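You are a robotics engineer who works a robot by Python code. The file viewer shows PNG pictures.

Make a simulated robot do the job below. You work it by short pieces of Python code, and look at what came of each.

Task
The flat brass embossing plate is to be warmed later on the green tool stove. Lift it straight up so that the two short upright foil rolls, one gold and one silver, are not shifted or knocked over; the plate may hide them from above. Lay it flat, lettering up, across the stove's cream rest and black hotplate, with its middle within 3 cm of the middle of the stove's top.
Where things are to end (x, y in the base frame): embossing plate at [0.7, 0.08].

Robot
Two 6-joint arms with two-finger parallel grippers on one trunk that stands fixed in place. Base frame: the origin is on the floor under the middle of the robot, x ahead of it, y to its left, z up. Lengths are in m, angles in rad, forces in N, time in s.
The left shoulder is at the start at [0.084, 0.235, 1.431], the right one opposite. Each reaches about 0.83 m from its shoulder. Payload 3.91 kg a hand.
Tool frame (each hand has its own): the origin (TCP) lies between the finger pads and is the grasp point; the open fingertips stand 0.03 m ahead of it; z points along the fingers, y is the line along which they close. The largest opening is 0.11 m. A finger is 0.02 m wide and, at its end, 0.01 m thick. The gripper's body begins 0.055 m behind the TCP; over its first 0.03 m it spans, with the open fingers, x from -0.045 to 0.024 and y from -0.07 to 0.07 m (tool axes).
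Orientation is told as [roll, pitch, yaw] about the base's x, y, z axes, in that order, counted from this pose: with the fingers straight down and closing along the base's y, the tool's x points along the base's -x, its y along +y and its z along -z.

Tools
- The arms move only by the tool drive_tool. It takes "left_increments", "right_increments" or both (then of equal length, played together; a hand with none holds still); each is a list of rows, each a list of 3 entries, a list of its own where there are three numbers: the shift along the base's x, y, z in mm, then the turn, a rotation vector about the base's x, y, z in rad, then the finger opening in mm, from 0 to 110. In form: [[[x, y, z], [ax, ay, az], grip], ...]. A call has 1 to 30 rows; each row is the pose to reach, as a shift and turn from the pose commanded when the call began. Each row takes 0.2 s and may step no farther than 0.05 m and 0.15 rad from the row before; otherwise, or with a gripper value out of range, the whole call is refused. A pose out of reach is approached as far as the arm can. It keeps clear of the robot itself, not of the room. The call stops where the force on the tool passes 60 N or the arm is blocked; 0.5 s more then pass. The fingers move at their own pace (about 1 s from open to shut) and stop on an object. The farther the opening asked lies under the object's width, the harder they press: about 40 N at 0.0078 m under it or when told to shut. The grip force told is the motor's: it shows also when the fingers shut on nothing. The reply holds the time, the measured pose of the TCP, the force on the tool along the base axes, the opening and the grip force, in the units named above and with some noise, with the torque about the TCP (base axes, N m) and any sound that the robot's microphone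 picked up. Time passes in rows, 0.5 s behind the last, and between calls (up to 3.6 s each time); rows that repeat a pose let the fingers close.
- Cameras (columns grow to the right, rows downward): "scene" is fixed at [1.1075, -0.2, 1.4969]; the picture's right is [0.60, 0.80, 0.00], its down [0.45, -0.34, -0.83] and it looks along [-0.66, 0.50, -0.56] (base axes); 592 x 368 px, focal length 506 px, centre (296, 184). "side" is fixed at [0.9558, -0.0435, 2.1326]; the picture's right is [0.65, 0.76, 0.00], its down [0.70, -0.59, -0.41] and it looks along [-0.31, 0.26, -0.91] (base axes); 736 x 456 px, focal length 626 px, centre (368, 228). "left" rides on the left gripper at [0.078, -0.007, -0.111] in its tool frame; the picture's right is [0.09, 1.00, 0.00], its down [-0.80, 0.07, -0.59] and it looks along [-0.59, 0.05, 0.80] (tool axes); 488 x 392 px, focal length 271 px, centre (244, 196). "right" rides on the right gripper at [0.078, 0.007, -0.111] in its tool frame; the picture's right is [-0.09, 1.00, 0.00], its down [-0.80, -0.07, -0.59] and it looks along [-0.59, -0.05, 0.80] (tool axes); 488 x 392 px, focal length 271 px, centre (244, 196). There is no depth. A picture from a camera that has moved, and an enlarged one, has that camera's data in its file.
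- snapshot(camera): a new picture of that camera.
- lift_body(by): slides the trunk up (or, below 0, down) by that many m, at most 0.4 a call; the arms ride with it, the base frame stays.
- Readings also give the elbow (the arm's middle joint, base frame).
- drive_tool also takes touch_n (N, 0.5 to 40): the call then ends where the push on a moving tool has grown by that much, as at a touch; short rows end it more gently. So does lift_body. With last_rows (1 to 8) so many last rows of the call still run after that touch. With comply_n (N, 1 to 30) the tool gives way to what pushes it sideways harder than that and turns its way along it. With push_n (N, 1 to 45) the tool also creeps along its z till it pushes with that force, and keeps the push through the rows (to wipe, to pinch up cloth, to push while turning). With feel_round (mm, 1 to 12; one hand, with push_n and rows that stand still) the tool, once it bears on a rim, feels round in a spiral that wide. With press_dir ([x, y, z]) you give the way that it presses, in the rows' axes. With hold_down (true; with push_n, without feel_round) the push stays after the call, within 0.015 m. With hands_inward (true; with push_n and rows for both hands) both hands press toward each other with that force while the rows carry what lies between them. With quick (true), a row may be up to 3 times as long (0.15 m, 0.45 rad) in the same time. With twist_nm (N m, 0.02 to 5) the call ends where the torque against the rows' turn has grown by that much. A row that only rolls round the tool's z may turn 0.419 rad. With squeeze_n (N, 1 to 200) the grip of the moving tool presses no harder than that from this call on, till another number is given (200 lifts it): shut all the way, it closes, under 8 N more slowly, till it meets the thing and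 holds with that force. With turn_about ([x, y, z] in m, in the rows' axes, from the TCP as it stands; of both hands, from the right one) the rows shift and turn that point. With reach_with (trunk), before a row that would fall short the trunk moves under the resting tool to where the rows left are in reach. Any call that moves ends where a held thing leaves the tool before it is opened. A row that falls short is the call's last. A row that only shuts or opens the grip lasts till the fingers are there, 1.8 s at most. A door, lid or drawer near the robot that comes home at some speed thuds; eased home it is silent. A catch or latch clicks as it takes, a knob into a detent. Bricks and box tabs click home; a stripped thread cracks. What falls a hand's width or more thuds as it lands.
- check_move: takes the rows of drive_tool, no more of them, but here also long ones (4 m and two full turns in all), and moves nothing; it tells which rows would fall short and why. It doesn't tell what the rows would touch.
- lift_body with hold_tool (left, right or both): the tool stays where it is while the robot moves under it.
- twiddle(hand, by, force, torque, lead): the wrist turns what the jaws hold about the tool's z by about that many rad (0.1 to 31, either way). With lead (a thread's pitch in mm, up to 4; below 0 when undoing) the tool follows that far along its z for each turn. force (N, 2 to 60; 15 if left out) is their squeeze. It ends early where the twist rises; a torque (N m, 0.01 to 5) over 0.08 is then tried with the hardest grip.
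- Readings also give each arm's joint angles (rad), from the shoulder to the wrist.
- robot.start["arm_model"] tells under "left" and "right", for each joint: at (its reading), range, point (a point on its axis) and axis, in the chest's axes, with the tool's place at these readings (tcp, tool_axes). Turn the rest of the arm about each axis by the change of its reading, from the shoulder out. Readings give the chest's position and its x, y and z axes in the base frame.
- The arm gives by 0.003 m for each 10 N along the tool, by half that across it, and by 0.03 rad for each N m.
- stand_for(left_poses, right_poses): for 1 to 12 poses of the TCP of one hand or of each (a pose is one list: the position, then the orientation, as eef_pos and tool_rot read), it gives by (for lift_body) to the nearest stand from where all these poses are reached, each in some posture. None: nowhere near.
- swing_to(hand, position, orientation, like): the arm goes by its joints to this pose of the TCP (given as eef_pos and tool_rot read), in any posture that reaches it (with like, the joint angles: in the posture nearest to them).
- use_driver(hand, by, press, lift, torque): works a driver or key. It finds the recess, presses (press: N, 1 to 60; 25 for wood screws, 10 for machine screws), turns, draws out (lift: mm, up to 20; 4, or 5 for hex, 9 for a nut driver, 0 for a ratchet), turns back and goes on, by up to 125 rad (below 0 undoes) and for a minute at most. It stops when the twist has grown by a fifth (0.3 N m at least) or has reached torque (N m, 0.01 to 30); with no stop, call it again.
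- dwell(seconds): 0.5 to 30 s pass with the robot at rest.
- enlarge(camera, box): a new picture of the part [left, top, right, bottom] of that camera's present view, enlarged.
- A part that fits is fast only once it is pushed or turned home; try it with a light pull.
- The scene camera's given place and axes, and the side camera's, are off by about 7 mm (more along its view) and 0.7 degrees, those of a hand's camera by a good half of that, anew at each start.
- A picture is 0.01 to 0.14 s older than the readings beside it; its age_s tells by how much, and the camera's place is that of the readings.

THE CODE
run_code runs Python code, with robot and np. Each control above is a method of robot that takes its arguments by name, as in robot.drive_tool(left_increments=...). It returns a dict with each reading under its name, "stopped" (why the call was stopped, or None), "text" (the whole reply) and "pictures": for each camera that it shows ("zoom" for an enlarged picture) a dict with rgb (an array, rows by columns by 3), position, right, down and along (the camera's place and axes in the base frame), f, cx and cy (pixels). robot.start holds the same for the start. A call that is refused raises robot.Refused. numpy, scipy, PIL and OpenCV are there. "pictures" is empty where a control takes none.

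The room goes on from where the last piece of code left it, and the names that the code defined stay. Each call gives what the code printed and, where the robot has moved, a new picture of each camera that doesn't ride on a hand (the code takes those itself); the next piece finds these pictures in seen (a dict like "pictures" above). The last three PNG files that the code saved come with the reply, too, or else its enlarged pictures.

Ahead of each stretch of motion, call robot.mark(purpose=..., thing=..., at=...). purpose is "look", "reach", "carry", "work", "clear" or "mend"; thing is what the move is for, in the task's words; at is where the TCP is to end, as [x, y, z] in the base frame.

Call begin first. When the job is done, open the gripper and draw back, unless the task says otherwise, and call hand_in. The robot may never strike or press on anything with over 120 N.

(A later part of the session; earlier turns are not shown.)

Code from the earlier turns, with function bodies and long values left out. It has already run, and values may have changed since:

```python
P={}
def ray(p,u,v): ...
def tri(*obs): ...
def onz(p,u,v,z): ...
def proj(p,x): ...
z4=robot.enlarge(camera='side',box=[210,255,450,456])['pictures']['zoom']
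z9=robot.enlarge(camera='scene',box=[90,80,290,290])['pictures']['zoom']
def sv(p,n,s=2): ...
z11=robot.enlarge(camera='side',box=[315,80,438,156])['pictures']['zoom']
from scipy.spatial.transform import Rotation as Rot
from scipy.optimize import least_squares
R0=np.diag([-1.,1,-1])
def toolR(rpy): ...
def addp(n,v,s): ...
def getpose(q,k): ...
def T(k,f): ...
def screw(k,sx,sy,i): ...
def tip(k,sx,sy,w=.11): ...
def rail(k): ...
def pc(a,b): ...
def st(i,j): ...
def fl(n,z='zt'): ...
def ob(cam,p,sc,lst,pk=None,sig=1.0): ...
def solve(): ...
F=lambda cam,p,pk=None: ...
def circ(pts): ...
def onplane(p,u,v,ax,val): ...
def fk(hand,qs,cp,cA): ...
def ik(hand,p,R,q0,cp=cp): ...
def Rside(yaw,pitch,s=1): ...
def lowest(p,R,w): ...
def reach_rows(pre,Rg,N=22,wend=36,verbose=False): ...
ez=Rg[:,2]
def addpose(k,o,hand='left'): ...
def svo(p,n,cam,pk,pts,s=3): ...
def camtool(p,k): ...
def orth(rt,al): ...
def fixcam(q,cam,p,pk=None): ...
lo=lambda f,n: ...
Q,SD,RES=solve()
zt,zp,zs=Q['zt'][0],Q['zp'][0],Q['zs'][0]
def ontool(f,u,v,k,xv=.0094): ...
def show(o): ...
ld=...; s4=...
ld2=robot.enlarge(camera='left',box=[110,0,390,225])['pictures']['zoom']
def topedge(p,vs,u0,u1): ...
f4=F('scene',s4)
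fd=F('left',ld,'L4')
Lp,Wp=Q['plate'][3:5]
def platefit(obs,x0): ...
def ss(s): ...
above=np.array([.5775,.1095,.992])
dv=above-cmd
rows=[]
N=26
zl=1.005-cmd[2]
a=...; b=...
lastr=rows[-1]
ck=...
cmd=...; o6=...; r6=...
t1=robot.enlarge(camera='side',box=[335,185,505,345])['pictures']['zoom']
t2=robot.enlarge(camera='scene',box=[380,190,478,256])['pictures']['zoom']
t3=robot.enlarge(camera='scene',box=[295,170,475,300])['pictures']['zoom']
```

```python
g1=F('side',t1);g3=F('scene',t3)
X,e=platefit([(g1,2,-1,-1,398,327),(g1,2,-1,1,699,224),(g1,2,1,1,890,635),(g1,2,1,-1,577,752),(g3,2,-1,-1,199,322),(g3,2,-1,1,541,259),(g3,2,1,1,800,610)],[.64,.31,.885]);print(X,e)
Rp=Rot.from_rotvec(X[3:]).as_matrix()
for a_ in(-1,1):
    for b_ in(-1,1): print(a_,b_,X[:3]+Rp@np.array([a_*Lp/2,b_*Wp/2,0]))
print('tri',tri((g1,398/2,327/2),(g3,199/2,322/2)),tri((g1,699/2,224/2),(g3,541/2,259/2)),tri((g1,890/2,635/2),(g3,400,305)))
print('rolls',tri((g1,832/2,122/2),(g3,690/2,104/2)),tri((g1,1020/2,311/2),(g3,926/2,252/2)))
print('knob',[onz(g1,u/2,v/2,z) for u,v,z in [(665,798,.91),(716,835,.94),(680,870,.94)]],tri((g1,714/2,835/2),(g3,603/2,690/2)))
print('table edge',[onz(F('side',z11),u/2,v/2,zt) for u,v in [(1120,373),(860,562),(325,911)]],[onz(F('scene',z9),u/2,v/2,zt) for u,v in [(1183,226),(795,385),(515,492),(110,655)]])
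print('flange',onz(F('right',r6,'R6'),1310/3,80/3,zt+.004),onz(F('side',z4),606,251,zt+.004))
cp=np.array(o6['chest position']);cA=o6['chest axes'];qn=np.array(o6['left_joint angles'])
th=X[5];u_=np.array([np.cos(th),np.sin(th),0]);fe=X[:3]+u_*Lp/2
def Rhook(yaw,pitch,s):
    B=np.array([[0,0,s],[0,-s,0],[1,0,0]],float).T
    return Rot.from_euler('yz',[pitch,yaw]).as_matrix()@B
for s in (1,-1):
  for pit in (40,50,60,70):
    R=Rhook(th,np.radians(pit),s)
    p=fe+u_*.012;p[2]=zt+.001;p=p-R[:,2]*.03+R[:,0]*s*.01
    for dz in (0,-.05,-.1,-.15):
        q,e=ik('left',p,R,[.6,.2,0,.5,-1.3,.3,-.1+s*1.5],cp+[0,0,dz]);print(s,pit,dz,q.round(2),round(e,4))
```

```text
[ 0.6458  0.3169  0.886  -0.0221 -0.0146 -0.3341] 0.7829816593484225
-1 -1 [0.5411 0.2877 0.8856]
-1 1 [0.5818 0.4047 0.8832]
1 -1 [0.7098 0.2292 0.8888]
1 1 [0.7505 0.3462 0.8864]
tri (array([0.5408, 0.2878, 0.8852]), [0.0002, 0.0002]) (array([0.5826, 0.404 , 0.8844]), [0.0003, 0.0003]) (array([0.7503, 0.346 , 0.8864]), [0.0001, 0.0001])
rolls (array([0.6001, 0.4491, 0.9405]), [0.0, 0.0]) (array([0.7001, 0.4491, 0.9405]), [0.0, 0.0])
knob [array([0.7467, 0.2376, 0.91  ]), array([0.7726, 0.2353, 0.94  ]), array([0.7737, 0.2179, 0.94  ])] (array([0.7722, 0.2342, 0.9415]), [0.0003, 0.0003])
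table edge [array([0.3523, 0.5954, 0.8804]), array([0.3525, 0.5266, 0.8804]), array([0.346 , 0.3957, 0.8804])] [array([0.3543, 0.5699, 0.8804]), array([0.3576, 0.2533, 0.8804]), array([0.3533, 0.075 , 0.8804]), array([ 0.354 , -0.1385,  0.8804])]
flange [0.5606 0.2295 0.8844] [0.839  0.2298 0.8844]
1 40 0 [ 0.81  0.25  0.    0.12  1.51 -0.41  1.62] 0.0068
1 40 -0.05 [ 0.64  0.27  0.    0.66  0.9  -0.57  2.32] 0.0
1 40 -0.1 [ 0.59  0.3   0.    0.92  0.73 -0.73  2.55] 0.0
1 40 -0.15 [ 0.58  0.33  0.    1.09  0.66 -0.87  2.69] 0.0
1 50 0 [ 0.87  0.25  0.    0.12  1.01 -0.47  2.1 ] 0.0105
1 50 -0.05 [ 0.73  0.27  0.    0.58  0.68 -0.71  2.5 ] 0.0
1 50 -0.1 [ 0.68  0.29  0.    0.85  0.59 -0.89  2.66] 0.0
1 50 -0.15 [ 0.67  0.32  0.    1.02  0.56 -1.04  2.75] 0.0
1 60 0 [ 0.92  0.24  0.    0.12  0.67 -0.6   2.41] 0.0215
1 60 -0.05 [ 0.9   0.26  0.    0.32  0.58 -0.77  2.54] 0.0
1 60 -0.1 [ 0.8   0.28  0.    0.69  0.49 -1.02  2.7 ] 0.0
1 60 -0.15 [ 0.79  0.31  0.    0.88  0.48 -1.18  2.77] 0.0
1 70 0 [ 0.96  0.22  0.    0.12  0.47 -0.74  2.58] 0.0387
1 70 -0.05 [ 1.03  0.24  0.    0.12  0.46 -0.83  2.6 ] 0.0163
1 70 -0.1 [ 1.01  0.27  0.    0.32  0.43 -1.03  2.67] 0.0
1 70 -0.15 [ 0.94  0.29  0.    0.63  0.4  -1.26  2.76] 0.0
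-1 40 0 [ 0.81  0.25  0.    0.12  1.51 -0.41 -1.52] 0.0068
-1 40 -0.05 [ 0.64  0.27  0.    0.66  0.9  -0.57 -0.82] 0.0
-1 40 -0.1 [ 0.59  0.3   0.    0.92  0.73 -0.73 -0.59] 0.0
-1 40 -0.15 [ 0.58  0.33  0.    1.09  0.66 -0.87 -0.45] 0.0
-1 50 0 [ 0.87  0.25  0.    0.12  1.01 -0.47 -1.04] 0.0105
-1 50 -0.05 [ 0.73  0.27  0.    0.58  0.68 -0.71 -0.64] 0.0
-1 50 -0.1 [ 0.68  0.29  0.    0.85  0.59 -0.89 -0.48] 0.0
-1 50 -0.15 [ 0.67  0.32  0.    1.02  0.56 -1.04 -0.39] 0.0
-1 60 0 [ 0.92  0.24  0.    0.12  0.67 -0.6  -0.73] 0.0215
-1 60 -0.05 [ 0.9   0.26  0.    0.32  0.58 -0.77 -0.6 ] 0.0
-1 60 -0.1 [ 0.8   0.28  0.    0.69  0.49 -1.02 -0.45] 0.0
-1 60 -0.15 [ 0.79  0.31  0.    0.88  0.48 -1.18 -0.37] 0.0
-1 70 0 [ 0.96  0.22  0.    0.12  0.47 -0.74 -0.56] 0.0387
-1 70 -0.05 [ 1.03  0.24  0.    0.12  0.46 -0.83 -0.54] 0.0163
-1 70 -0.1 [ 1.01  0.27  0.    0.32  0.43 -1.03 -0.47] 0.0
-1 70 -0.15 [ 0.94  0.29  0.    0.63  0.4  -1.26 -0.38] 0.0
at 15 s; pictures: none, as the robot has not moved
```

```python
def flatfit(obs,x0,z):
    def f(x):
        R=Rot.from_rotvec([0,0,x[2]]).as_matrix()
        return np.concatenate([(proj(c,np.array([x[0],x[1],z])+R@np.array([a_*Lp/2,b_*Wp/2,0]))-np.array([u,v])/s) for c,s,a_,b_,u,v in obs])
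    so=least_squares(f,x0);return so.x,abs(so.fun).max()
X0,e=flatfit([(g1,2,-1,-1,398,327),(g1,2,-1,1,699,224),(g1,2,1,1,890,635),(g1,2,1,-1,577,752),(g3,2,-1,-1,199,322),(g3,2,-1,1,541,259),(g3,2,1,1,800,610)],[.64,.31,-.3],.8852);print(X0,e)
PIT=np.radians(65);DZ=-.12
def hook(c,th,gap,h):
    R=Rhook(th,PIT,-1);u=np.array([np.cos(th),np.sin(th),0]);v=np.array([-u[1],u[0],0])
    p=np.array([c[0],c[1],zt+h])+u*(Lp/2+.002+gap)+v*.009
    return p-R@np.array([.01,0,.03]),R
ph,Rh=hook(X0,X0[2],.007,.015);print(ph,Rh[:,0])
def wrist_rows(o,pgoal,Rgoal,qguess,N,wfun,path=None,pc=None,Rc=None,verbose=True):
    cp=np.array(o['chest position']);qa=np.array(o['left_joint angles'])
    pc=np.array(o['left_eef_pos']) if pc is None else pc;Rc=toolR(o['left_tool_rot']) if Rc is None else Rc
    pf,Rf,_,_=fk('left',qa,cp,cA);qb,e=ik('left',pgoal,Rgoal,qguess,cp);print('goal',qb.round(2),e);rows=[];q=qa.copy();prev=(pc,Rc)
    for i in range(1,N+1):
        s=i/N;a=ss(s)*.6+.4*s
        pt=pc+(pgoal-pc)*a if path is None else path(a)
        q[4:]=qa[4:]+(qb[4:]-qa[4:])*a
        def f(x):
            qq=q.copy();qq[[0,1,3]]=x;return fk('left',qq,cp,cA)[0]+(pc-pf)*(1-a)-pt
        q[[0,1,3]]=least_squares(f,q[[0,1,3]]).x
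        _,R,pts,_=fk('left',q,cp,cA);R=Rot.from_rotvec(Rot.from_matrix(Rc@Rf.T).as_rotvec()*(1-a)).as_matrix()@R
        rows.append([((pt-pc)*1000).tolist(),Rot.from_matrix(R@Rc.T).as_rotvec().tolist(),wfun(a)])
        if verbose: print(i,pt.round(3),q.round(2),round(np.linalg.norm(pt-prev[0]),3),round(Rot.from_matrix(R@prev[1].T).magnitude(),3),np.round(lowest(pt,R,wfun(a)/1000),3),pts[3].round(2))
        prev=(pt,R)
    return rows
Lr=wrist_rows(o6,ph-[0,0,DZ],Rh,[.8,.3,0,.7,.5,-1,-.45],20,lambda a:40)
Rr=[[(np.array([20,-170,110])*ss((i+1)/20)).tolist(),[0,-.45*ss((i+1)/20),0],110] for i in range(20)]
print(robot.check_move(left_increments=Lr,right_increments=Rr)['text'])
qr=o6['right_joint angles']
for a in (0,.25,.5,.75,1):
    qr,e=ik('right',np.array(o6['right_eef_pos'])+np.array([.02,-.17,.11])*a,Rot.from_rotvec([0,-.45*a,0]).as_matrix()@R0,qr,cp);f_=fk('right',qr,cp,cA);print(qr.round(2),round(e,4),f_[2][3],f_[2][4],f_[2][5])
def dragpath(c0,th0,th1,xend,n=200):
    ths=np.array([th0+(th1-th0)*ss((k/n-.1)/.9) for k in range(n+1)]);Ltot=(c0[0]-xend)/np.cos(ths[1:]).mean()
    cs=np.vstack([c0[:2],c0[:2]-np.cumsum(np.c_[np.cos(ths[1:]),np.sin(ths[1:])],0)*Ltot/n]);return cs,ths
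cs,ths=dragpath(X0,X0[2],-.03,.383);q=[.8,.3,0,.7,.5,-1,-.45]
for k in range(0,201,20):
    p,R=hook(cs[k],ths[k],0,.001);q,e=ik('left',p,R,q,cp+[0,0,DZ])
    d=Rot.from_rotvec([0,0,-ths[k]]).apply([.6-cs[k][0],.449-cs[k][1],0]);cl=np.hypot(max(0,abs(d[0])-Lp/2),max(0,abs(d[1])-Wp/2))-.028
    print(cs[k],round(ths[k],2),p,q.round(2),round(e,4),'roll clr',round(cl,3),fk('left',q,cp+[0,0,DZ],cA)[2][3].round(2))
Rg2=Rside(-.03-.25,0,1)
for dd in (-.025,.048):
    p=np.array([*cs[-1],.883])+Rg2[:,2]*(-.092+dd-.03);q,e=ik('left',p,Rg2,[-.5,.4,0,1,0,1,-1],cp);print(p,q.round(2),e,fk('left',q,cp,cA)[2][3])
    print(robot.stand_for(left_poses=[[*p,np.pi/2,0,-np.pi/2-.28]])['text'])
```

```text
[ 0.6457  0.3171 -0.3331] 2.20976035771389
[0.7381 0.2946 0.9268] [-0.8565  0.2963 -0.4226]
goal [ 0.86  0.31  0.    0.7   0.46 -1.17 -0.41] 2.9254651325684033e-13
1 [0.554 0.268 1.008] [-0.04  0.16  0.    1.4  -0.62  0.34 -0.77] 0.005 0.053 [0.948 0.586] [0.09 0.29 1.08]
2 [0.56  0.269 1.009] [-0.03  0.15  0.    1.41 -0.58  0.29 -0.76] 0.006 0.07 [0.949 0.591] [0.09 0.29 1.08]
3 [0.567 0.27  1.011] [-0.02  0.14  0.    1.41 -0.54  0.23 -0.74] 0.008 0.083 [0.952 0.599] [0.09 0.28 1.08]
4 [0.576 0.271 1.013] [-0.    0.12  0.    1.42 -0.49  0.16 -0.73] 0.009 0.093 [0.954 0.608] [0.1  0.28 1.08]
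5 [0.586 0.273 1.015] [ 0.02  0.11  0.    1.43 -0.43  0.08 -0.71] 0.01 0.1 [0.957 0.618] [0.11 0.27 1.08]
6 [0.596 0.274 1.017] [ 0.05  0.1   0.    1.44 -0.37 -0.01 -0.69] 0.011 0.104 [0.959 0.63 ] [0.12 0.27 1.08]
7 [0.608 0.276 1.019] [ 0.08  0.1   0.    1.44 -0.3  -0.1  -0.66] 0.012 0.105 [0.959 0.643] [0.13 0.27 1.08]
8 [0.619 0.277 1.022] [ 0.11  0.11  0.    1.44 -0.23 -0.2  -0.64] 0.012 0.105 [0.962 0.656] [0.14 0.27 1.09]
9 [0.631 0.279 1.024] [ 0.15  0.12  0.    1.44 -0.16 -0.3  -0.62] 0.012 0.103 [0.966 0.669] [0.16 0.27 1.09]
10 [0.644 0.281 1.027] [ 0.2   0.13  0.    1.43 -0.09 -0.4  -0.59] 0.013 0.102 [0.972 0.682] [0.17 0.28 1.09]
11 [0.656 0.283 1.029] [ 0.25  0.15  0.    1.42 -0.02 -0.5  -0.57] 0.013 0.1 [0.979 0.696] [0.19 0.28 1.1 ]
12 [0.668 0.284 1.032] [ 0.3   0.17  0.    1.39  0.05 -0.6  -0.55] 0.012 0.099 [0.988 0.709] [0.21 0.29 1.11]
13 [0.68  0.286 1.034] [ 0.36  0.19  0.    1.36  0.12 -0.69 -0.52] 0.012 0.099 [0.993 0.721] [0.23 0.29 1.12]
14 [0.691 0.288 1.037] [ 0.42  0.22  0.    1.31  0.18 -0.79 -0.5 ] 0.012 0.099 [0.996 0.733] [0.25 0.3  1.13]
15 [0.701 0.289 1.039] [ 0.48  0.24  0.    1.25  0.24 -0.87 -0.48] 0.011 0.1 [0.999 0.743] [0.27 0.3  1.14]
16 [0.711 0.291 1.041] [ 0.55  0.26  0.    1.17  0.3  -0.95 -0.46] 0.01 0.1 [1.003 0.752] [0.29 0.31 1.15]
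17 [0.72  0.292 1.043] [ 0.62  0.27  0.    1.09  0.35 -1.02 -0.44] 0.009 0.101 [1.006 0.76 ] [0.31 0.31 1.17]
18 [0.727 0.293 1.045] [ 0.69  0.29  0.    0.98  0.39 -1.09 -0.43] 0.008 0.101 [1.009 0.766] [0.33 0.31 1.19]
19 [0.734 0.294 1.046] [ 0.77  0.3   0.    0.86  0.43 -1.14 -0.42] 0.006 0.101 [1.012 0.77 ] [0.35 0.31 1.21]
20 [0.738 0.295 1.047] [ 0.86  0.31  0.    0.7   0.46 -1.17 -0.41] 0.005 0.105 [1.015 0.771] [0.37 0.3  1.24]
every row is in reach
[ 0.96 -0.34  0.    0.93 -0.11 -1.85  0.44] 0.0 [ 0.3446 -0.0841  1.2425] [ 0.4292 -0.0417  1.2495] [0.6002 0.0395 1.3046]
[ 0.87 -0.31  0.    1.2  -0.18 -1.93  0.34] 0.0 [ 0.3336 -0.0993  1.219 ] [ 0.4186 -0.0647  1.2428] [ 0.5839 -0.003   1.3309]
[ 0.82 -0.26  0.    1.4  -0.2  -1.97  0.25] 0.0 [ 0.3301 -0.1187  1.2044] [ 0.4131 -0.0914  1.2416] [ 0.5678 -0.0455  1.3548]
[ 0.79 -0.18  0.    1.56 -0.17 -1.98  0.2 ] 0.0 [ 0.3322 -0.1446  1.1952] [ 0.4112 -0.1232  1.2432] [ 0.5523 -0.088   1.3764]
[ 0.77 -0.09  0.    1.68 -0.11 -1.98  0.17] 0.0 [ 0.3377 -0.1784  1.1902] [ 0.4116 -0.1608  1.2471] [ 0.5376 -0.1305  1.3957]
[0.6457 0.3171] -0.33 [0.7315 0.2969 0.9128] [ 0.84  0.3   0.    0.71  0.46 -1.15 -0.42] 0.0 roll clr 0.02 [0.37 0.3  1.11]
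[0.6202 0.3259] -0.33 [0.706  0.3057 0.9128] [ 0.73  0.32  0.    0.91  0.46 -1.24 -0.38] 0.0 roll clr 0.02 [0.34 0.32 1.08]
[0.5947 0.3346] -0.32 [0.6807 0.3153 0.9128] [ 0.64  0.35  0.    1.06  0.48 -1.3  -0.34] 0.0 roll clr 0.02 [0.31 0.33 1.06]
[0.5691 0.3428] -0.29 [0.6556 0.326  0.9128] [ 0.56  0.37  0.    1.2   0.48 -1.34 -0.29] 0.0 roll clr 0.021 [0.29 0.34 1.05]
[0.5431 0.3501] -0.25 [0.6303 0.3368 0.9128] [ 0.48  0.4   0.    1.32  0.49 -1.38 -0.23] 0.0 roll clr 0.02 [0.27 0.36 1.04]
[0.5169 0.3563] -0.21 [0.6046 0.3471 0.9128] [ 0.4   0.42  0.    1.43  0.49 -1.4  -0.16] 0.0 roll clr 0.018 [0.24 0.37 1.03]
[0.4904 0.3611] -0.16 [0.5784 0.3563 0.9128] [ 0.33  0.45  0.    1.54  0.5  -1.42 -0.09] 0.0 roll clr 0.014 [0.22 0.38 1.02]
[0.4637 0.3646] -0.11 [0.5518 0.3641 0.9128] [ 0.25  0.48  0.    1.63  0.5  -1.44 -0.01] 0.0 roll clr 0.024 [0.19 0.39 1.02]
[0.4368 0.3669] -0.07 [0.5249 0.3699 0.9128] [ 0.18  0.5   0.    1.73  0.5  -1.44  0.05] 0.0 roll clr 0.047 [0.16 0.4  1.01]
[0.4099 0.3683] -0.04 [0.4979 0.3738 0.9128] [ 0.11  0.53  0.    1.81  0.51 -1.45  0.11] 0.0 roll clr 0.073 [0.14 0.41 1.01]
[0.383  0.3692] -0.03 [0.4709 0.3756 0.9128] [ 0.03  0.56  0.    1.89  0.52 -1.44  0.15] 0.0 roll clr 0.1 [0.11 0.42 1.01]
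[0.2417 0.4099 0.883 ] [-0.43  0.41  0.    0.89 -0.21  1.22 -1.1 ] 1.9125641019937032e-12 [-0.0526  0.366   1.1334]
by: -0.1
[0.3119 0.3897 0.883 ] [-0.33  0.37  0.    0.94 -0.25  1.08 -1.07] 5.629638753405706e-09 [-0.0196  0.3579  1.118 ]
by: -0.1
at 15 s; pictures: scene, side
```

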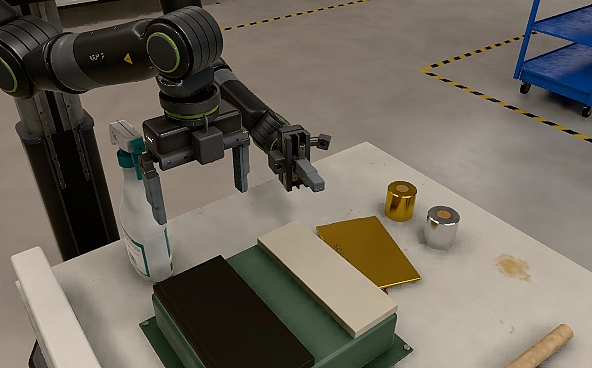

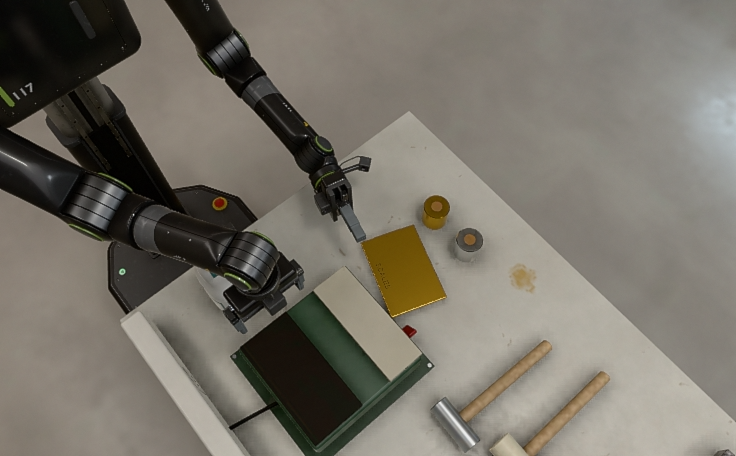

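```python
d1=robot.enlarge(camera='scene',box=[0,235,120,368])['pictures']['zoom']
d2=robot.enlarge(camera='side',box=[105,295,228,372])['pictures']['zoom']
sv(d1,'d1.png');sv(d2,'d2.png')
print(tri((F('scene',P['scene']),39,246),(F('side',P['side']),135,310)),tri((F('scene',P['scene']),11,256),(F('side',P['side']),121,320)))
```

```text
(array([ 0.3956, -0.1522,  0.964 ]), [0.0032, 0.0032]) (array([ 0.393 , -0.1878,  0.9616]), [0.0012, 0.0012])
at 15 s; pictures: d1.png, d2.png
```

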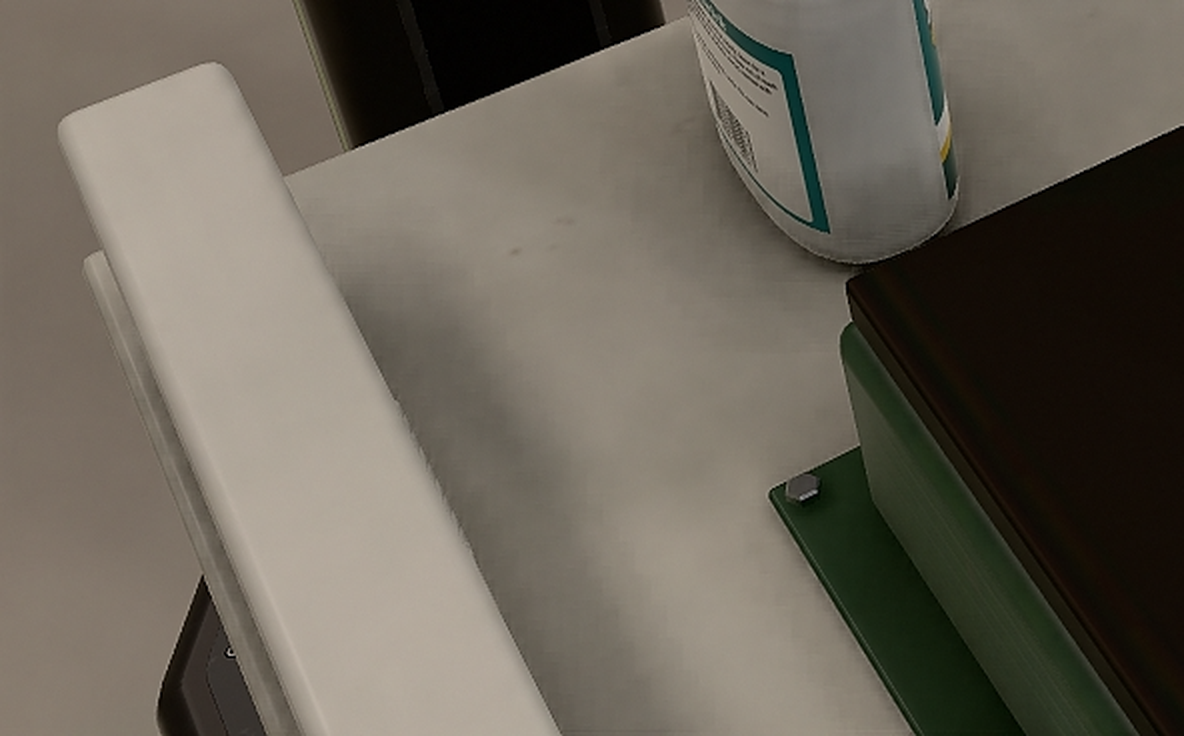

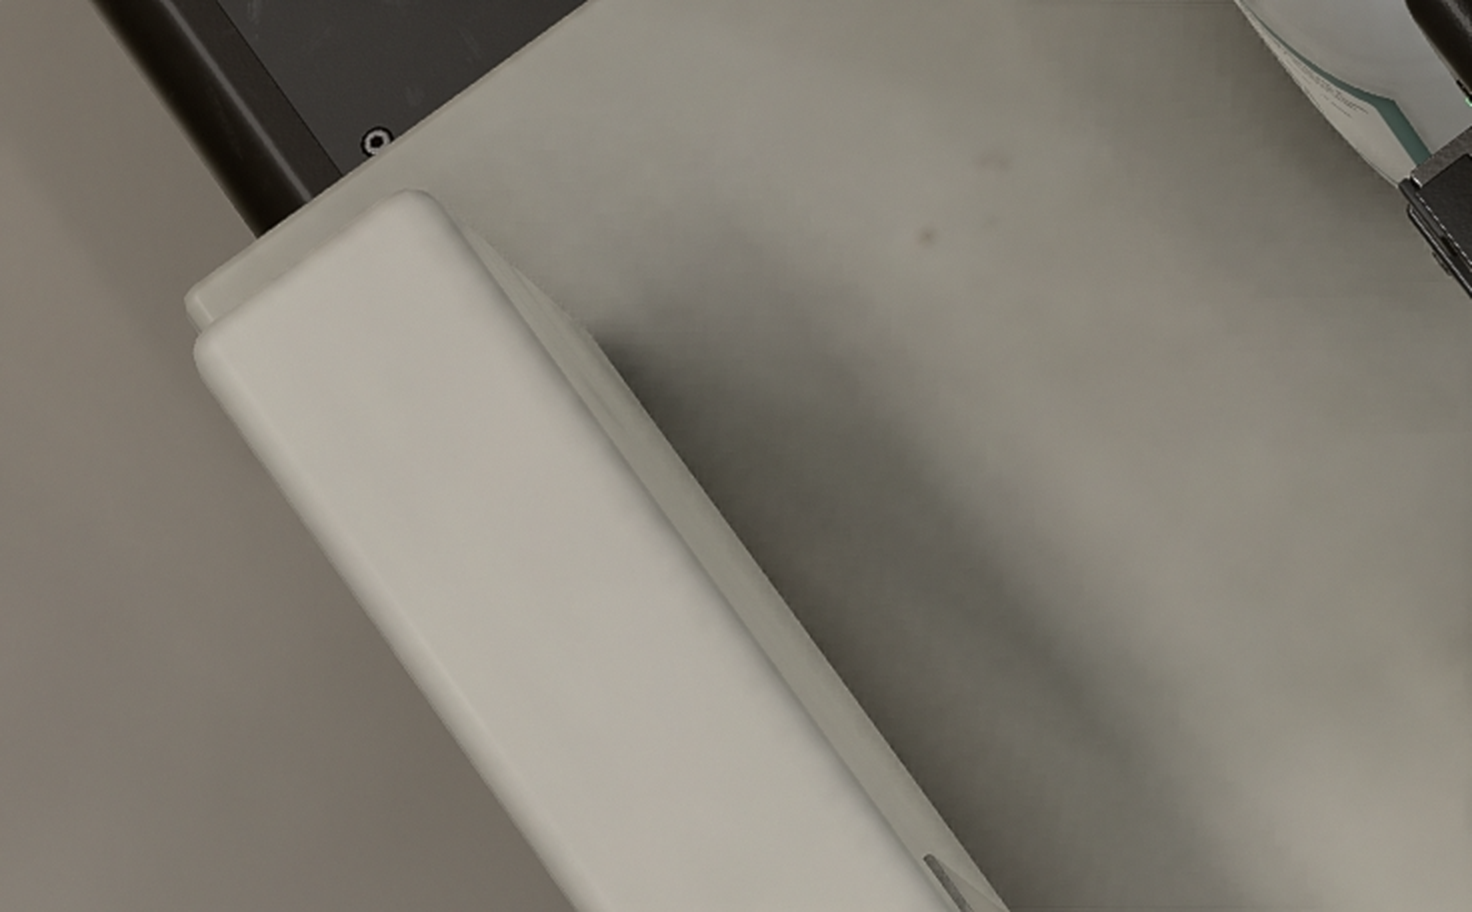

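```python
Rr=[[(np.array([55,-170,110])*ss((i+1)/20)).tolist(),[0,-.45*ss((i+1)/20),0],110] for i in range(20)]
ck=robot.check_move(left_increments=Lr,right_increments=Rr)['text'];print(ck)
if 'every row' in ck:
    robot.mark(purpose='mend',thing='brass embossing plate',at=(ph-[0,0,.014]).tolist())
    o7=robot.drive_tool(left_increments=Lr,right_increments=Rr);print(o7['text'])
    if o7['stopped'] is None and np.linalg.norm(np.array(o7['left_eef_pos'])-(ph-[0,0,DZ]))<.005 and o7['right_elbow'][2]>1.17 and o7['right_elbow'][1]<-.15:
        o8=robot.lift_body(by=DZ);print(o8['text']);addpose('L8',o8)
        lf=robot.enlarge(camera='left',box=[120,50,370,240])['pictures']['zoom']
        Rp=Rot.from_rotvec([0,0,X0[2]]).as_matrix()
        pts=[np.array([X0[0],X0[1],.8852])+Rp@np.array([Lp/2,b_*Wp/2,0]) for b_ in(-1,0,1)]+[np.r_[tip('L8',1,b_,.04)(Q)[:2],zt] for b_ in(-1,1)]
        svo(lf,'lf.png','left','L8',pts)
        s8=robot.enlarge(camera='scene',box=[295,170,475,300])['pictures']['zoom'];svo(s8,'s8.png','scene',None,pts,2)
```

```text
every row is in reach
time: 20.5
left_eef_pos: [0.7375, 0.2971, 1.0462]
left_tool_rot: [0.002, -0.436, -0.33]
left_force: [0.1, 0.0, -0.4]
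left_wrist_torque: [-0.02, 0.02, 0.0]
left_width: 0.0402
left_grasp_force: 0.0
left_joint angles: [0.834, 0.307, 0.0, 0.773, 0.447, -1.206, -0.387]
left_elbow: [0.366, 0.3084, 1.2294]
right_eef_pos: [0.6534, -0.1319, 1.2251]
right_tool_rot: [-0.003, -0.445, 0.002]
right_force: [0.2, -1.0, 0.5]
right_wrist_torque: [0.02, -0.01, -0.02]
right_width: 0.11
right_grasp_force: 0.0
right_joint angles: [0.833, -0.042, 0.0, 1.571, -0.052, -1.929, 0.195]
right_elbow: [0.3545, -0.189, 1.205]
left joints allow a turn about the tool's z of: [2.618, -3.316]
right joints allow a turn about the tool's z of: [2.793, -3.142]
trunk travel left (down, up): [-0.925, 0.015]
chest position: [0.0072, 0.0003, 1.4299]
chest axes: [[1.0, 0.0, -0.0055], [0.0, 1.0, -0.0008], [0.0055, 0.0008, 1.0]]
time: 22.6
left_eef_pos: [0.7372, 0.2975, 0.926]
left_tool_rot: [0.002, -0.436, -0.33]
left_force: [-0.1, 0.3, 0.0]
left_wrist_torque: [-0.05, 0.01, -0.01]
left_width: 0.0402
left_grasp_force: 0.2
left_joint angles: [0.836, 0.307, 0.0, 0.771, 0.447, -1.206, -0.387]
left_elbow: [0.3632, 0.3099, 1.1095]
right_eef_pos: [0.6527, -0.1303, 1.1058]
right_tool_rot: [-0.003, -0.446, 0.001]
right_force: [-0.3, 0.5, 0.7]
right_wrist_torque: [0.02, 0.01, 0.01]
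right_width: 0.11
right_grasp_force: 0.0
right_joint angles: [0.833, -0.044, 0.0, 1.571, -0.054, -1.93, 0.195]
right_elbow: [0.3555, -0.1845, 1.0875]
trunk travel left (down, up): [-0.805, 0.135]
chest position: [0.0076, 0.0013, 1.3107]
chest axes: [[1.0, 0.0, -0.0051], [0.0, 1.0, -0.0008], [0.0051, 0.0008, 1.0]]
lf.png [0.7098 0.2294 0.8852] 3 384
lf.png [0.7301 0.2879 0.8852] 644 436
lf.png [0.7503 0.3464 0.8852] 1261 485
lf.png [0.7342 0.2764 0.8804] 553 448
lf.png [0.7477 0.3161 0.8804] 953 479
s8.png [0.7098 0.2294 0.8852] 412 706
s8.png [0.7301 0.2879 0.8852] 610 658
s8.png [0.7503 0.3464 0.8852] 800 612
s8.png [0.7342 0.2764 0.8804] 590 696
s8.png [0.7477 0.3161 0.8804] 720 664
at 23 s; pictures: scene, side, lf.png, s8.png
```

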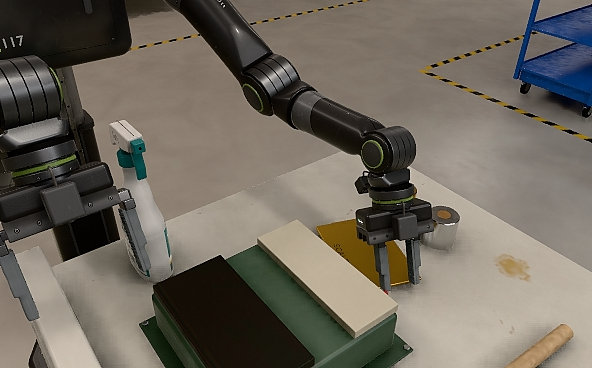

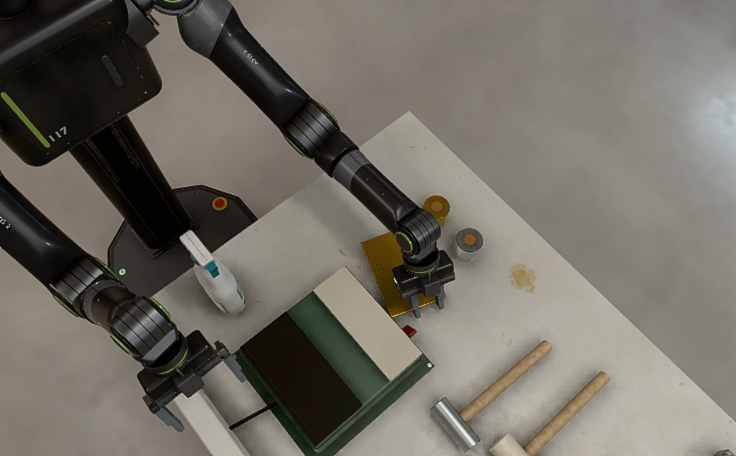

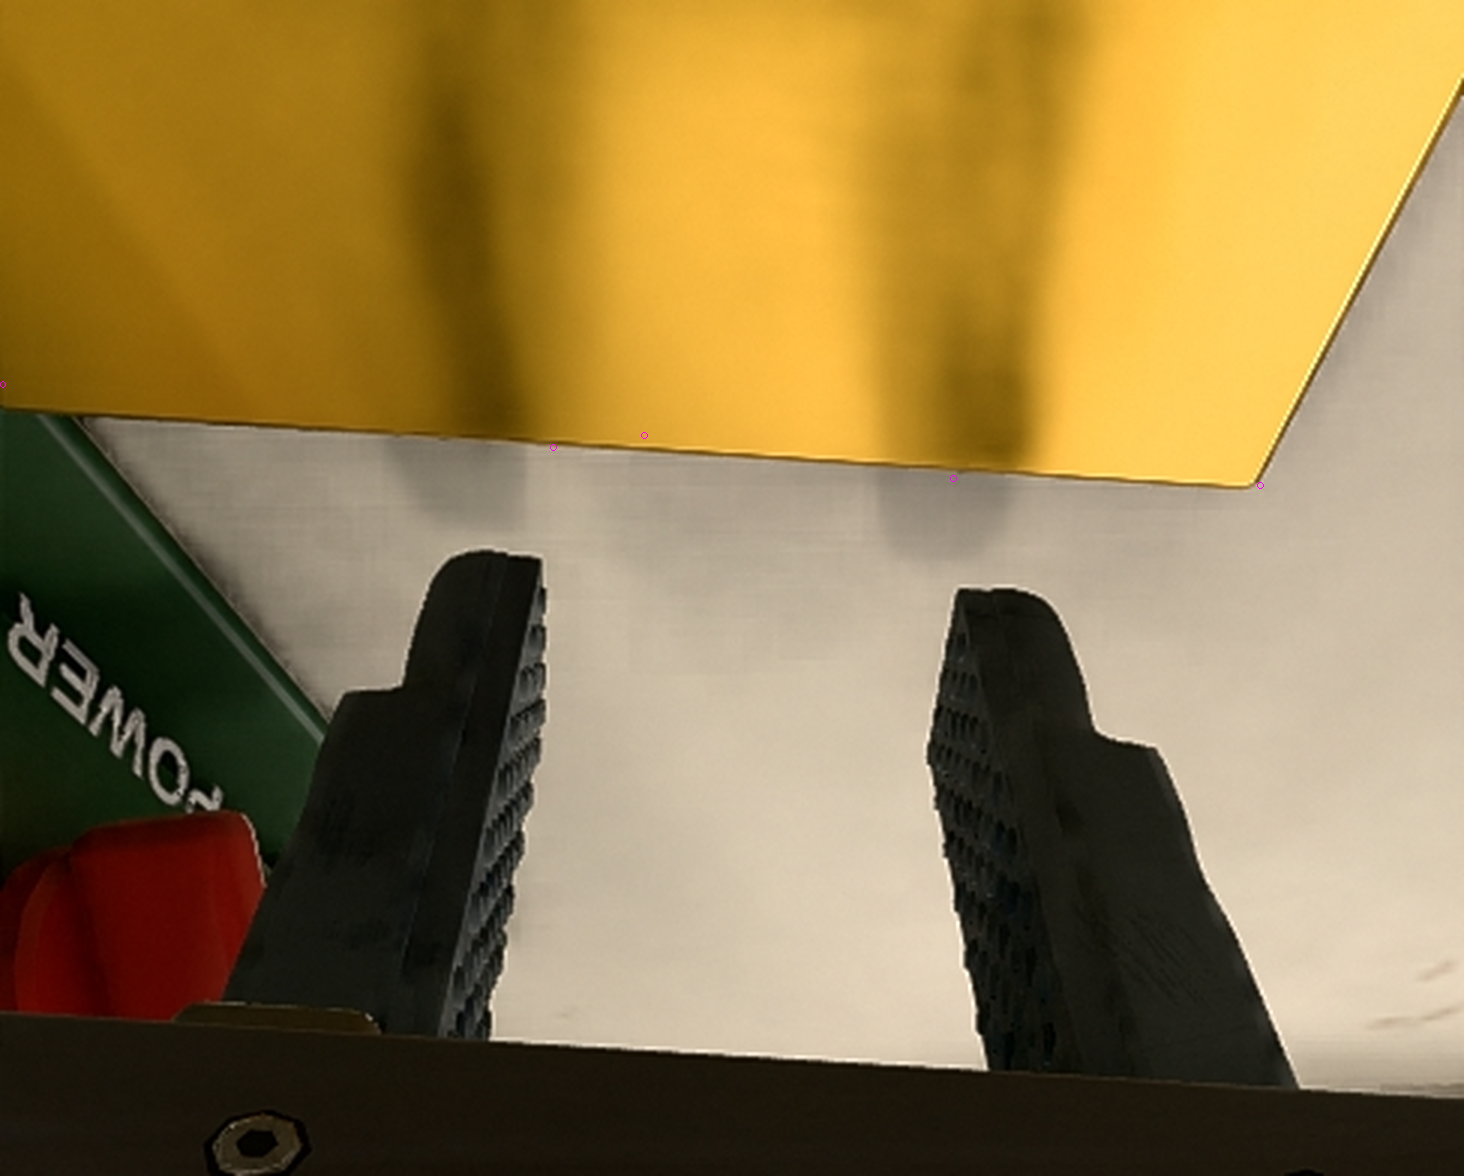

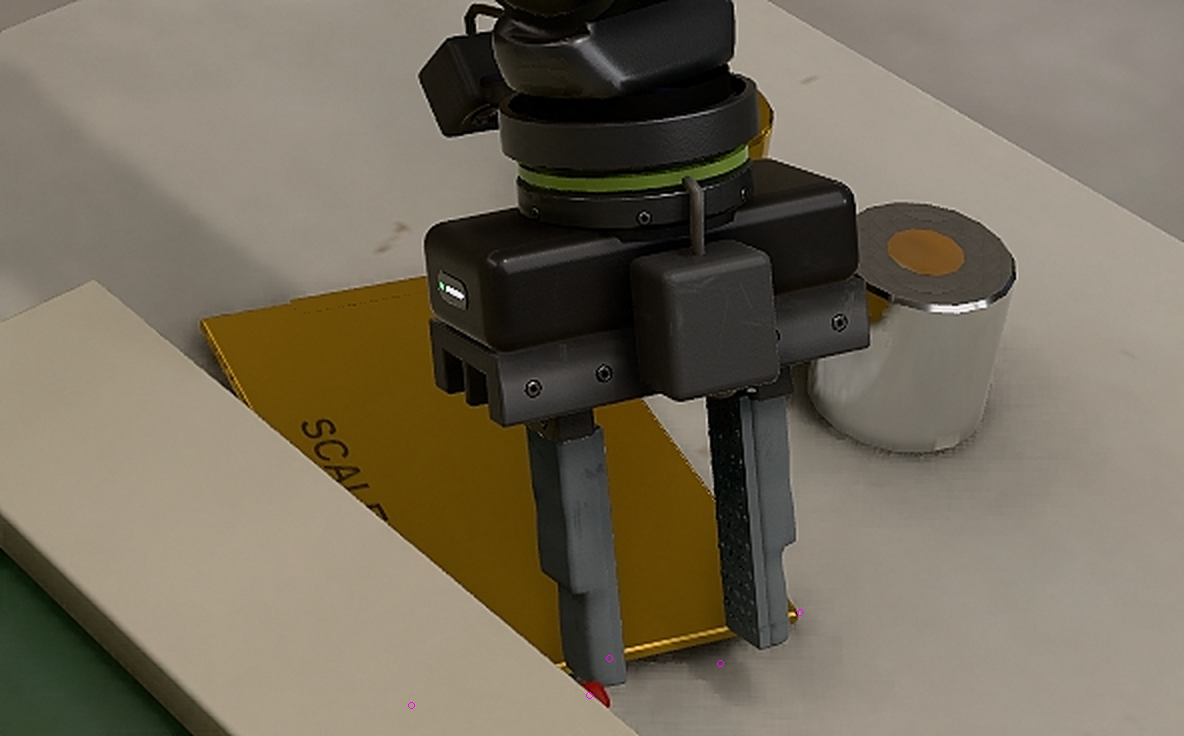

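```python
pc_,Rc_=ph.copy(),Rh.copy()
def mkrows(pl,pc,Rc): return [[((p-pc)*1000).tolist(),Rot.from_matrix(R@Rc.T).as_rotvec().tolist(),w] for p,R,w in pl]
cs,ths=dragpath(X0,X0[2],-.06,.383)
H=.0017
pl=[(*hook(X0,X0[2],.007,h),40) for h in (.010,.005,H)]+[(*hook(X0,X0[2],.002,H),40)]+[(*hook(cs[k],ths[k],0,H),40) for k in (3,9,17,26,34,40)]
rows=mkrows(pl,pc_,Rc_);ck=robot.check_move(left_increments=rows+mkrows([(*hook(cs[k],ths[k],0,H),40) for k in (80,120,160,200)],pc_,Rc_))['text'];print(ck)
if 'every row' in ck:
    robot.mark(purpose='mend',thing='brass embossing plate',at=hook(cs[-1],ths[-1],0,H)[0].tolist())
    o9=robot.drive_tool(left_increments=rows,touch_n=20);show(o9);pc_,Rc_=pl[-1][:2];print(pc_);addpose('L9',o9)
    def corners(c,th,z): return [np.array([c[0],c[1],z])+Rot.from_rotvec([0,0,th]).apply([a_*Lp/2,b_*Wp/2,0]) for a_ in(-1,1) for b_ in(-1,1)]
    pts=corners(cs[40],ths[40],.8852)
    lf=robot.enlarge(camera='left',box=[100,30,390,240])['pictures']['zoom'];svo(lf,'lf.png','left','L9',pts,2)
    s9=robot.enlarge(camera='side',box=[320,175,505,345])['pictures']['zoom'];svo(s9,'s9.png','side',None,pts,2)
```

```text
every row is in reach
{'left_eef_pos': [0.6795, 0.3191, 0.9152], 'left_tool_rot': [0.005, -0.44, -0.322], 'left_force': [2.9, -0.5, 2.9], 'left_wrist_torque': [0.04, -0.13, -0.08], 'left_width': 0.0403, 'left_grasp_force': 0.1, 'left_joint angles': [0.62, 0.349, 0.0, 1.119, 0.471, -1.321, -0.328]} None []
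[0.6806 0.3153 0.9135]
lf.png [0.6596 0.2475 0.8852] 61 388
lf.png [0.699  0.365  0.8852] 779 441
s9.png [0.4903 0.3043 0.8852] 409 251
s9.png [0.5297 0.4218 0.8852] 689 150
s9.png [0.6596 0.2475 0.8852] 575 639
s9.png [0.699  0.365  0.8852] 867 528
at 26 s; pictures: scene, side, lf.png, s9.png
```

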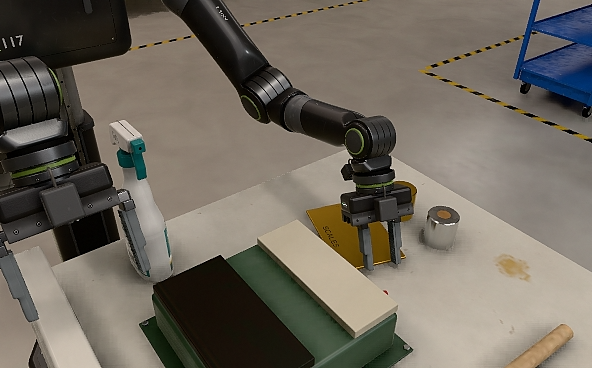

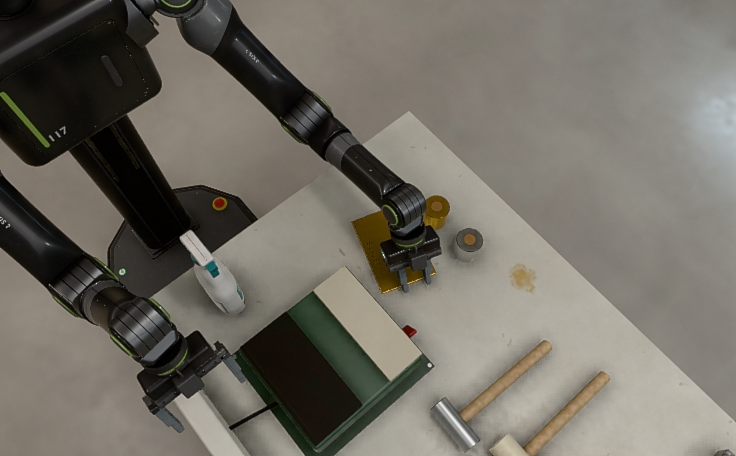

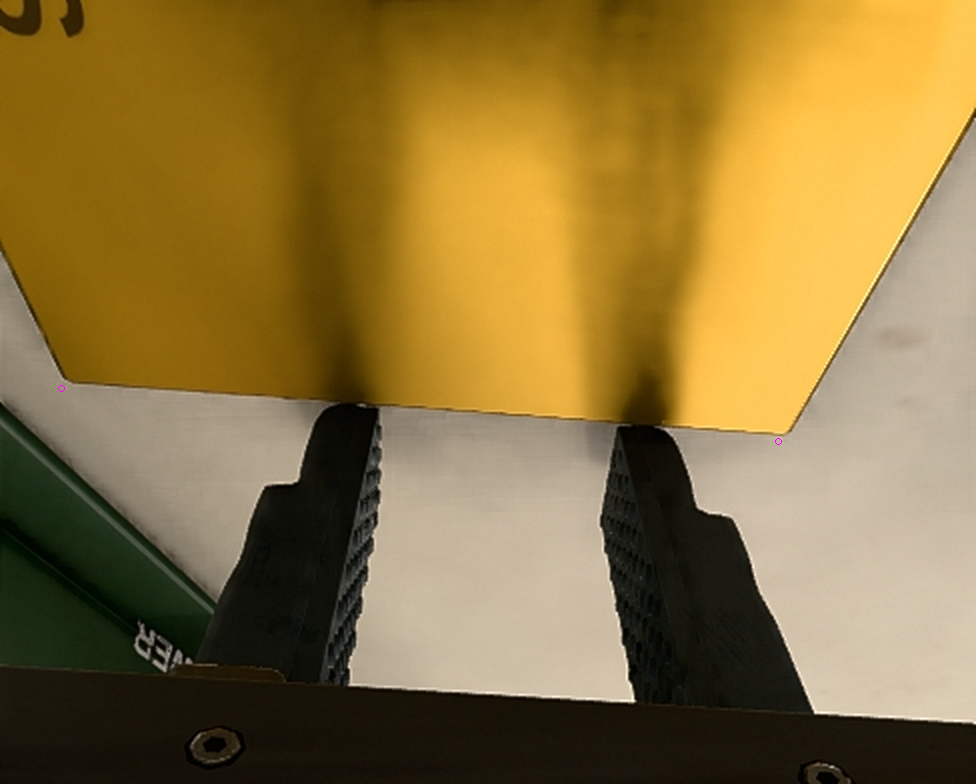

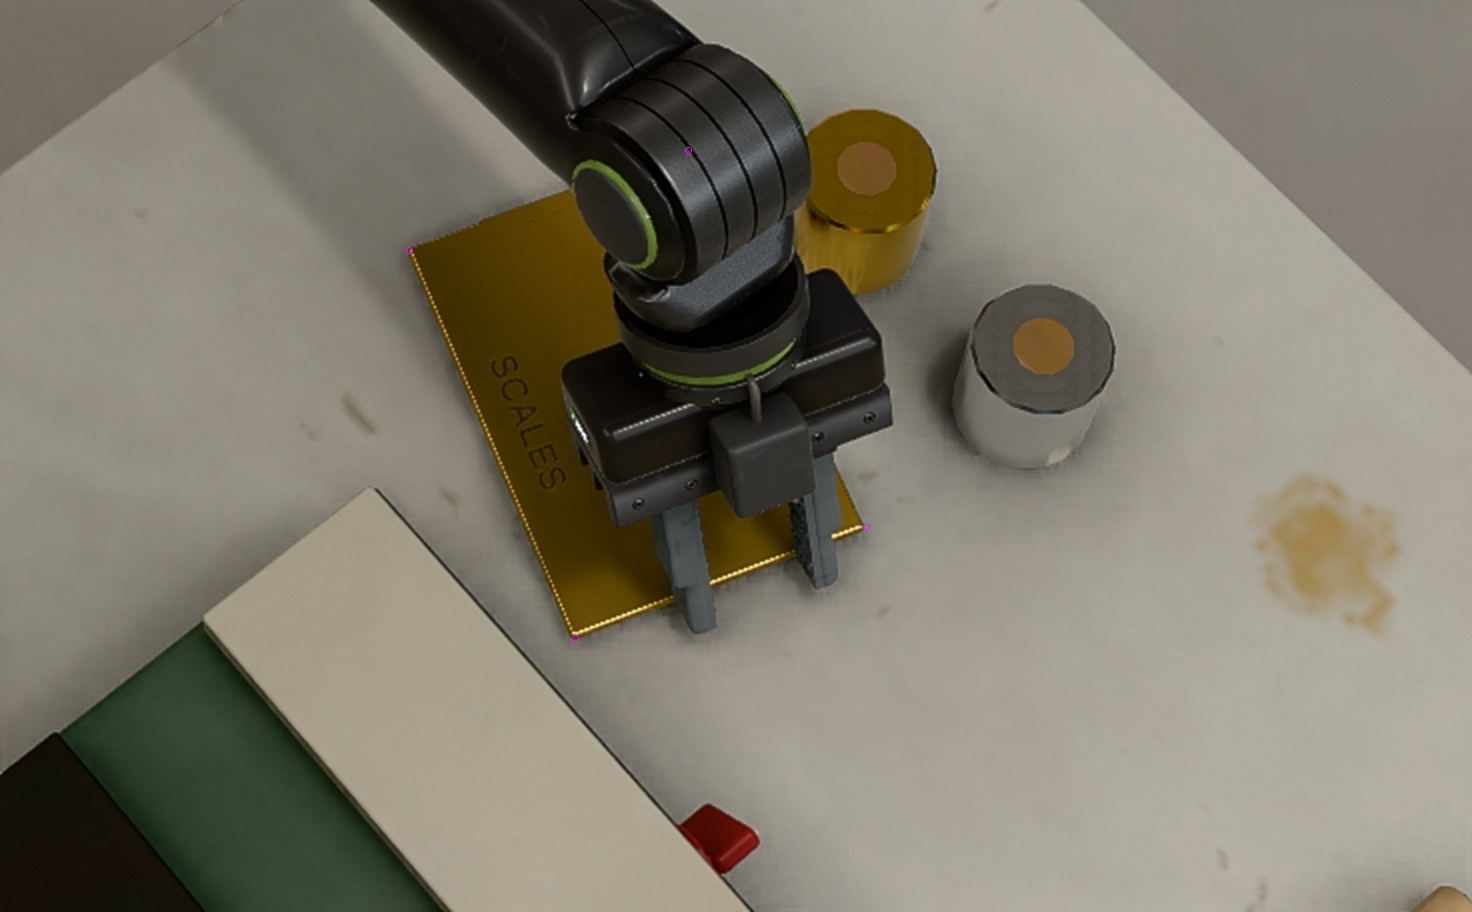

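```python
N=22;pl=[]
for i in range(1,N+1):
    s=i/N;a=.6*ss(s)+.4*s;k=int(round(40+158*a))
    p,R=hook(cs[k],ths[k],0,H-.0018*min(1,i/2));pl.append((p+[0,-.003*min(1,i/8),0],R,40))
rows=mkrows(pl,pc_,Rc_)
o10=robot.drive_tool(left_increments=rows);show(o10);pc_,Rc_=pl[-1][:2];print(pc_);addpose('L10',o10)
pts=corners(cs[198],ths[198],.8852)
lf=robot.enlarge(camera='left',box=[100,30,390,240])['pictures']['zoom'];svo(lf,'lf.png','left','L10',pts,2)
s10=robot.enlarge(camera='side',box=[270,100,455,240])['pictures']['zoom'];svo(s10,'s10.png','side',None,pts,2)
c10=robot.enlarge(camera='scene',box=[210,130,390,242])['pictures']['zoom'];svo(c10,'c10.png','scene',None,pts,2)
```

```text
{'left_eef_pos': [0.4738, 0.3765, 0.9124], 'left_tool_rot': [-0.002, -0.435, -0.06], 'left_force': [4.2, -0.7, 3.9], 'left_wrist_torque': [-0.1, -0.12, 0.04], 'left_width': 0.0403, 'left_grasp_force': 0.2, 'left_joint angles': [0.03, 0.567, 0.0, 1.899, 0.543, -1.44, 0.126]} None []
[0.4738 0.3735 0.9117]
lf.png [0.4711 0.3056 0.8852] 75 393
lf.png [0.4785 0.4293 0.8852] 806 448
s10.png [0.2928 0.3163 0.8852] 333 384
s10.png [0.3003 0.44   0.8852] 618 206
s10.png [0.4711 0.3056 0.8852] 631 751
s10.png [0.4785 0.4293 0.8852] 922 557
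c10.png [0.2928 0.3163 0.8852] 304 230
c10.png [0.3003 0.44   0.8852] 606 130
c10.png [0.4711 0.3056 0.8852] 597 496
c10.png [0.4785 0.4293 0.8852] 918 370
at 31 s; pictures: scene, side, lf.png, s10.png, c10.png
```

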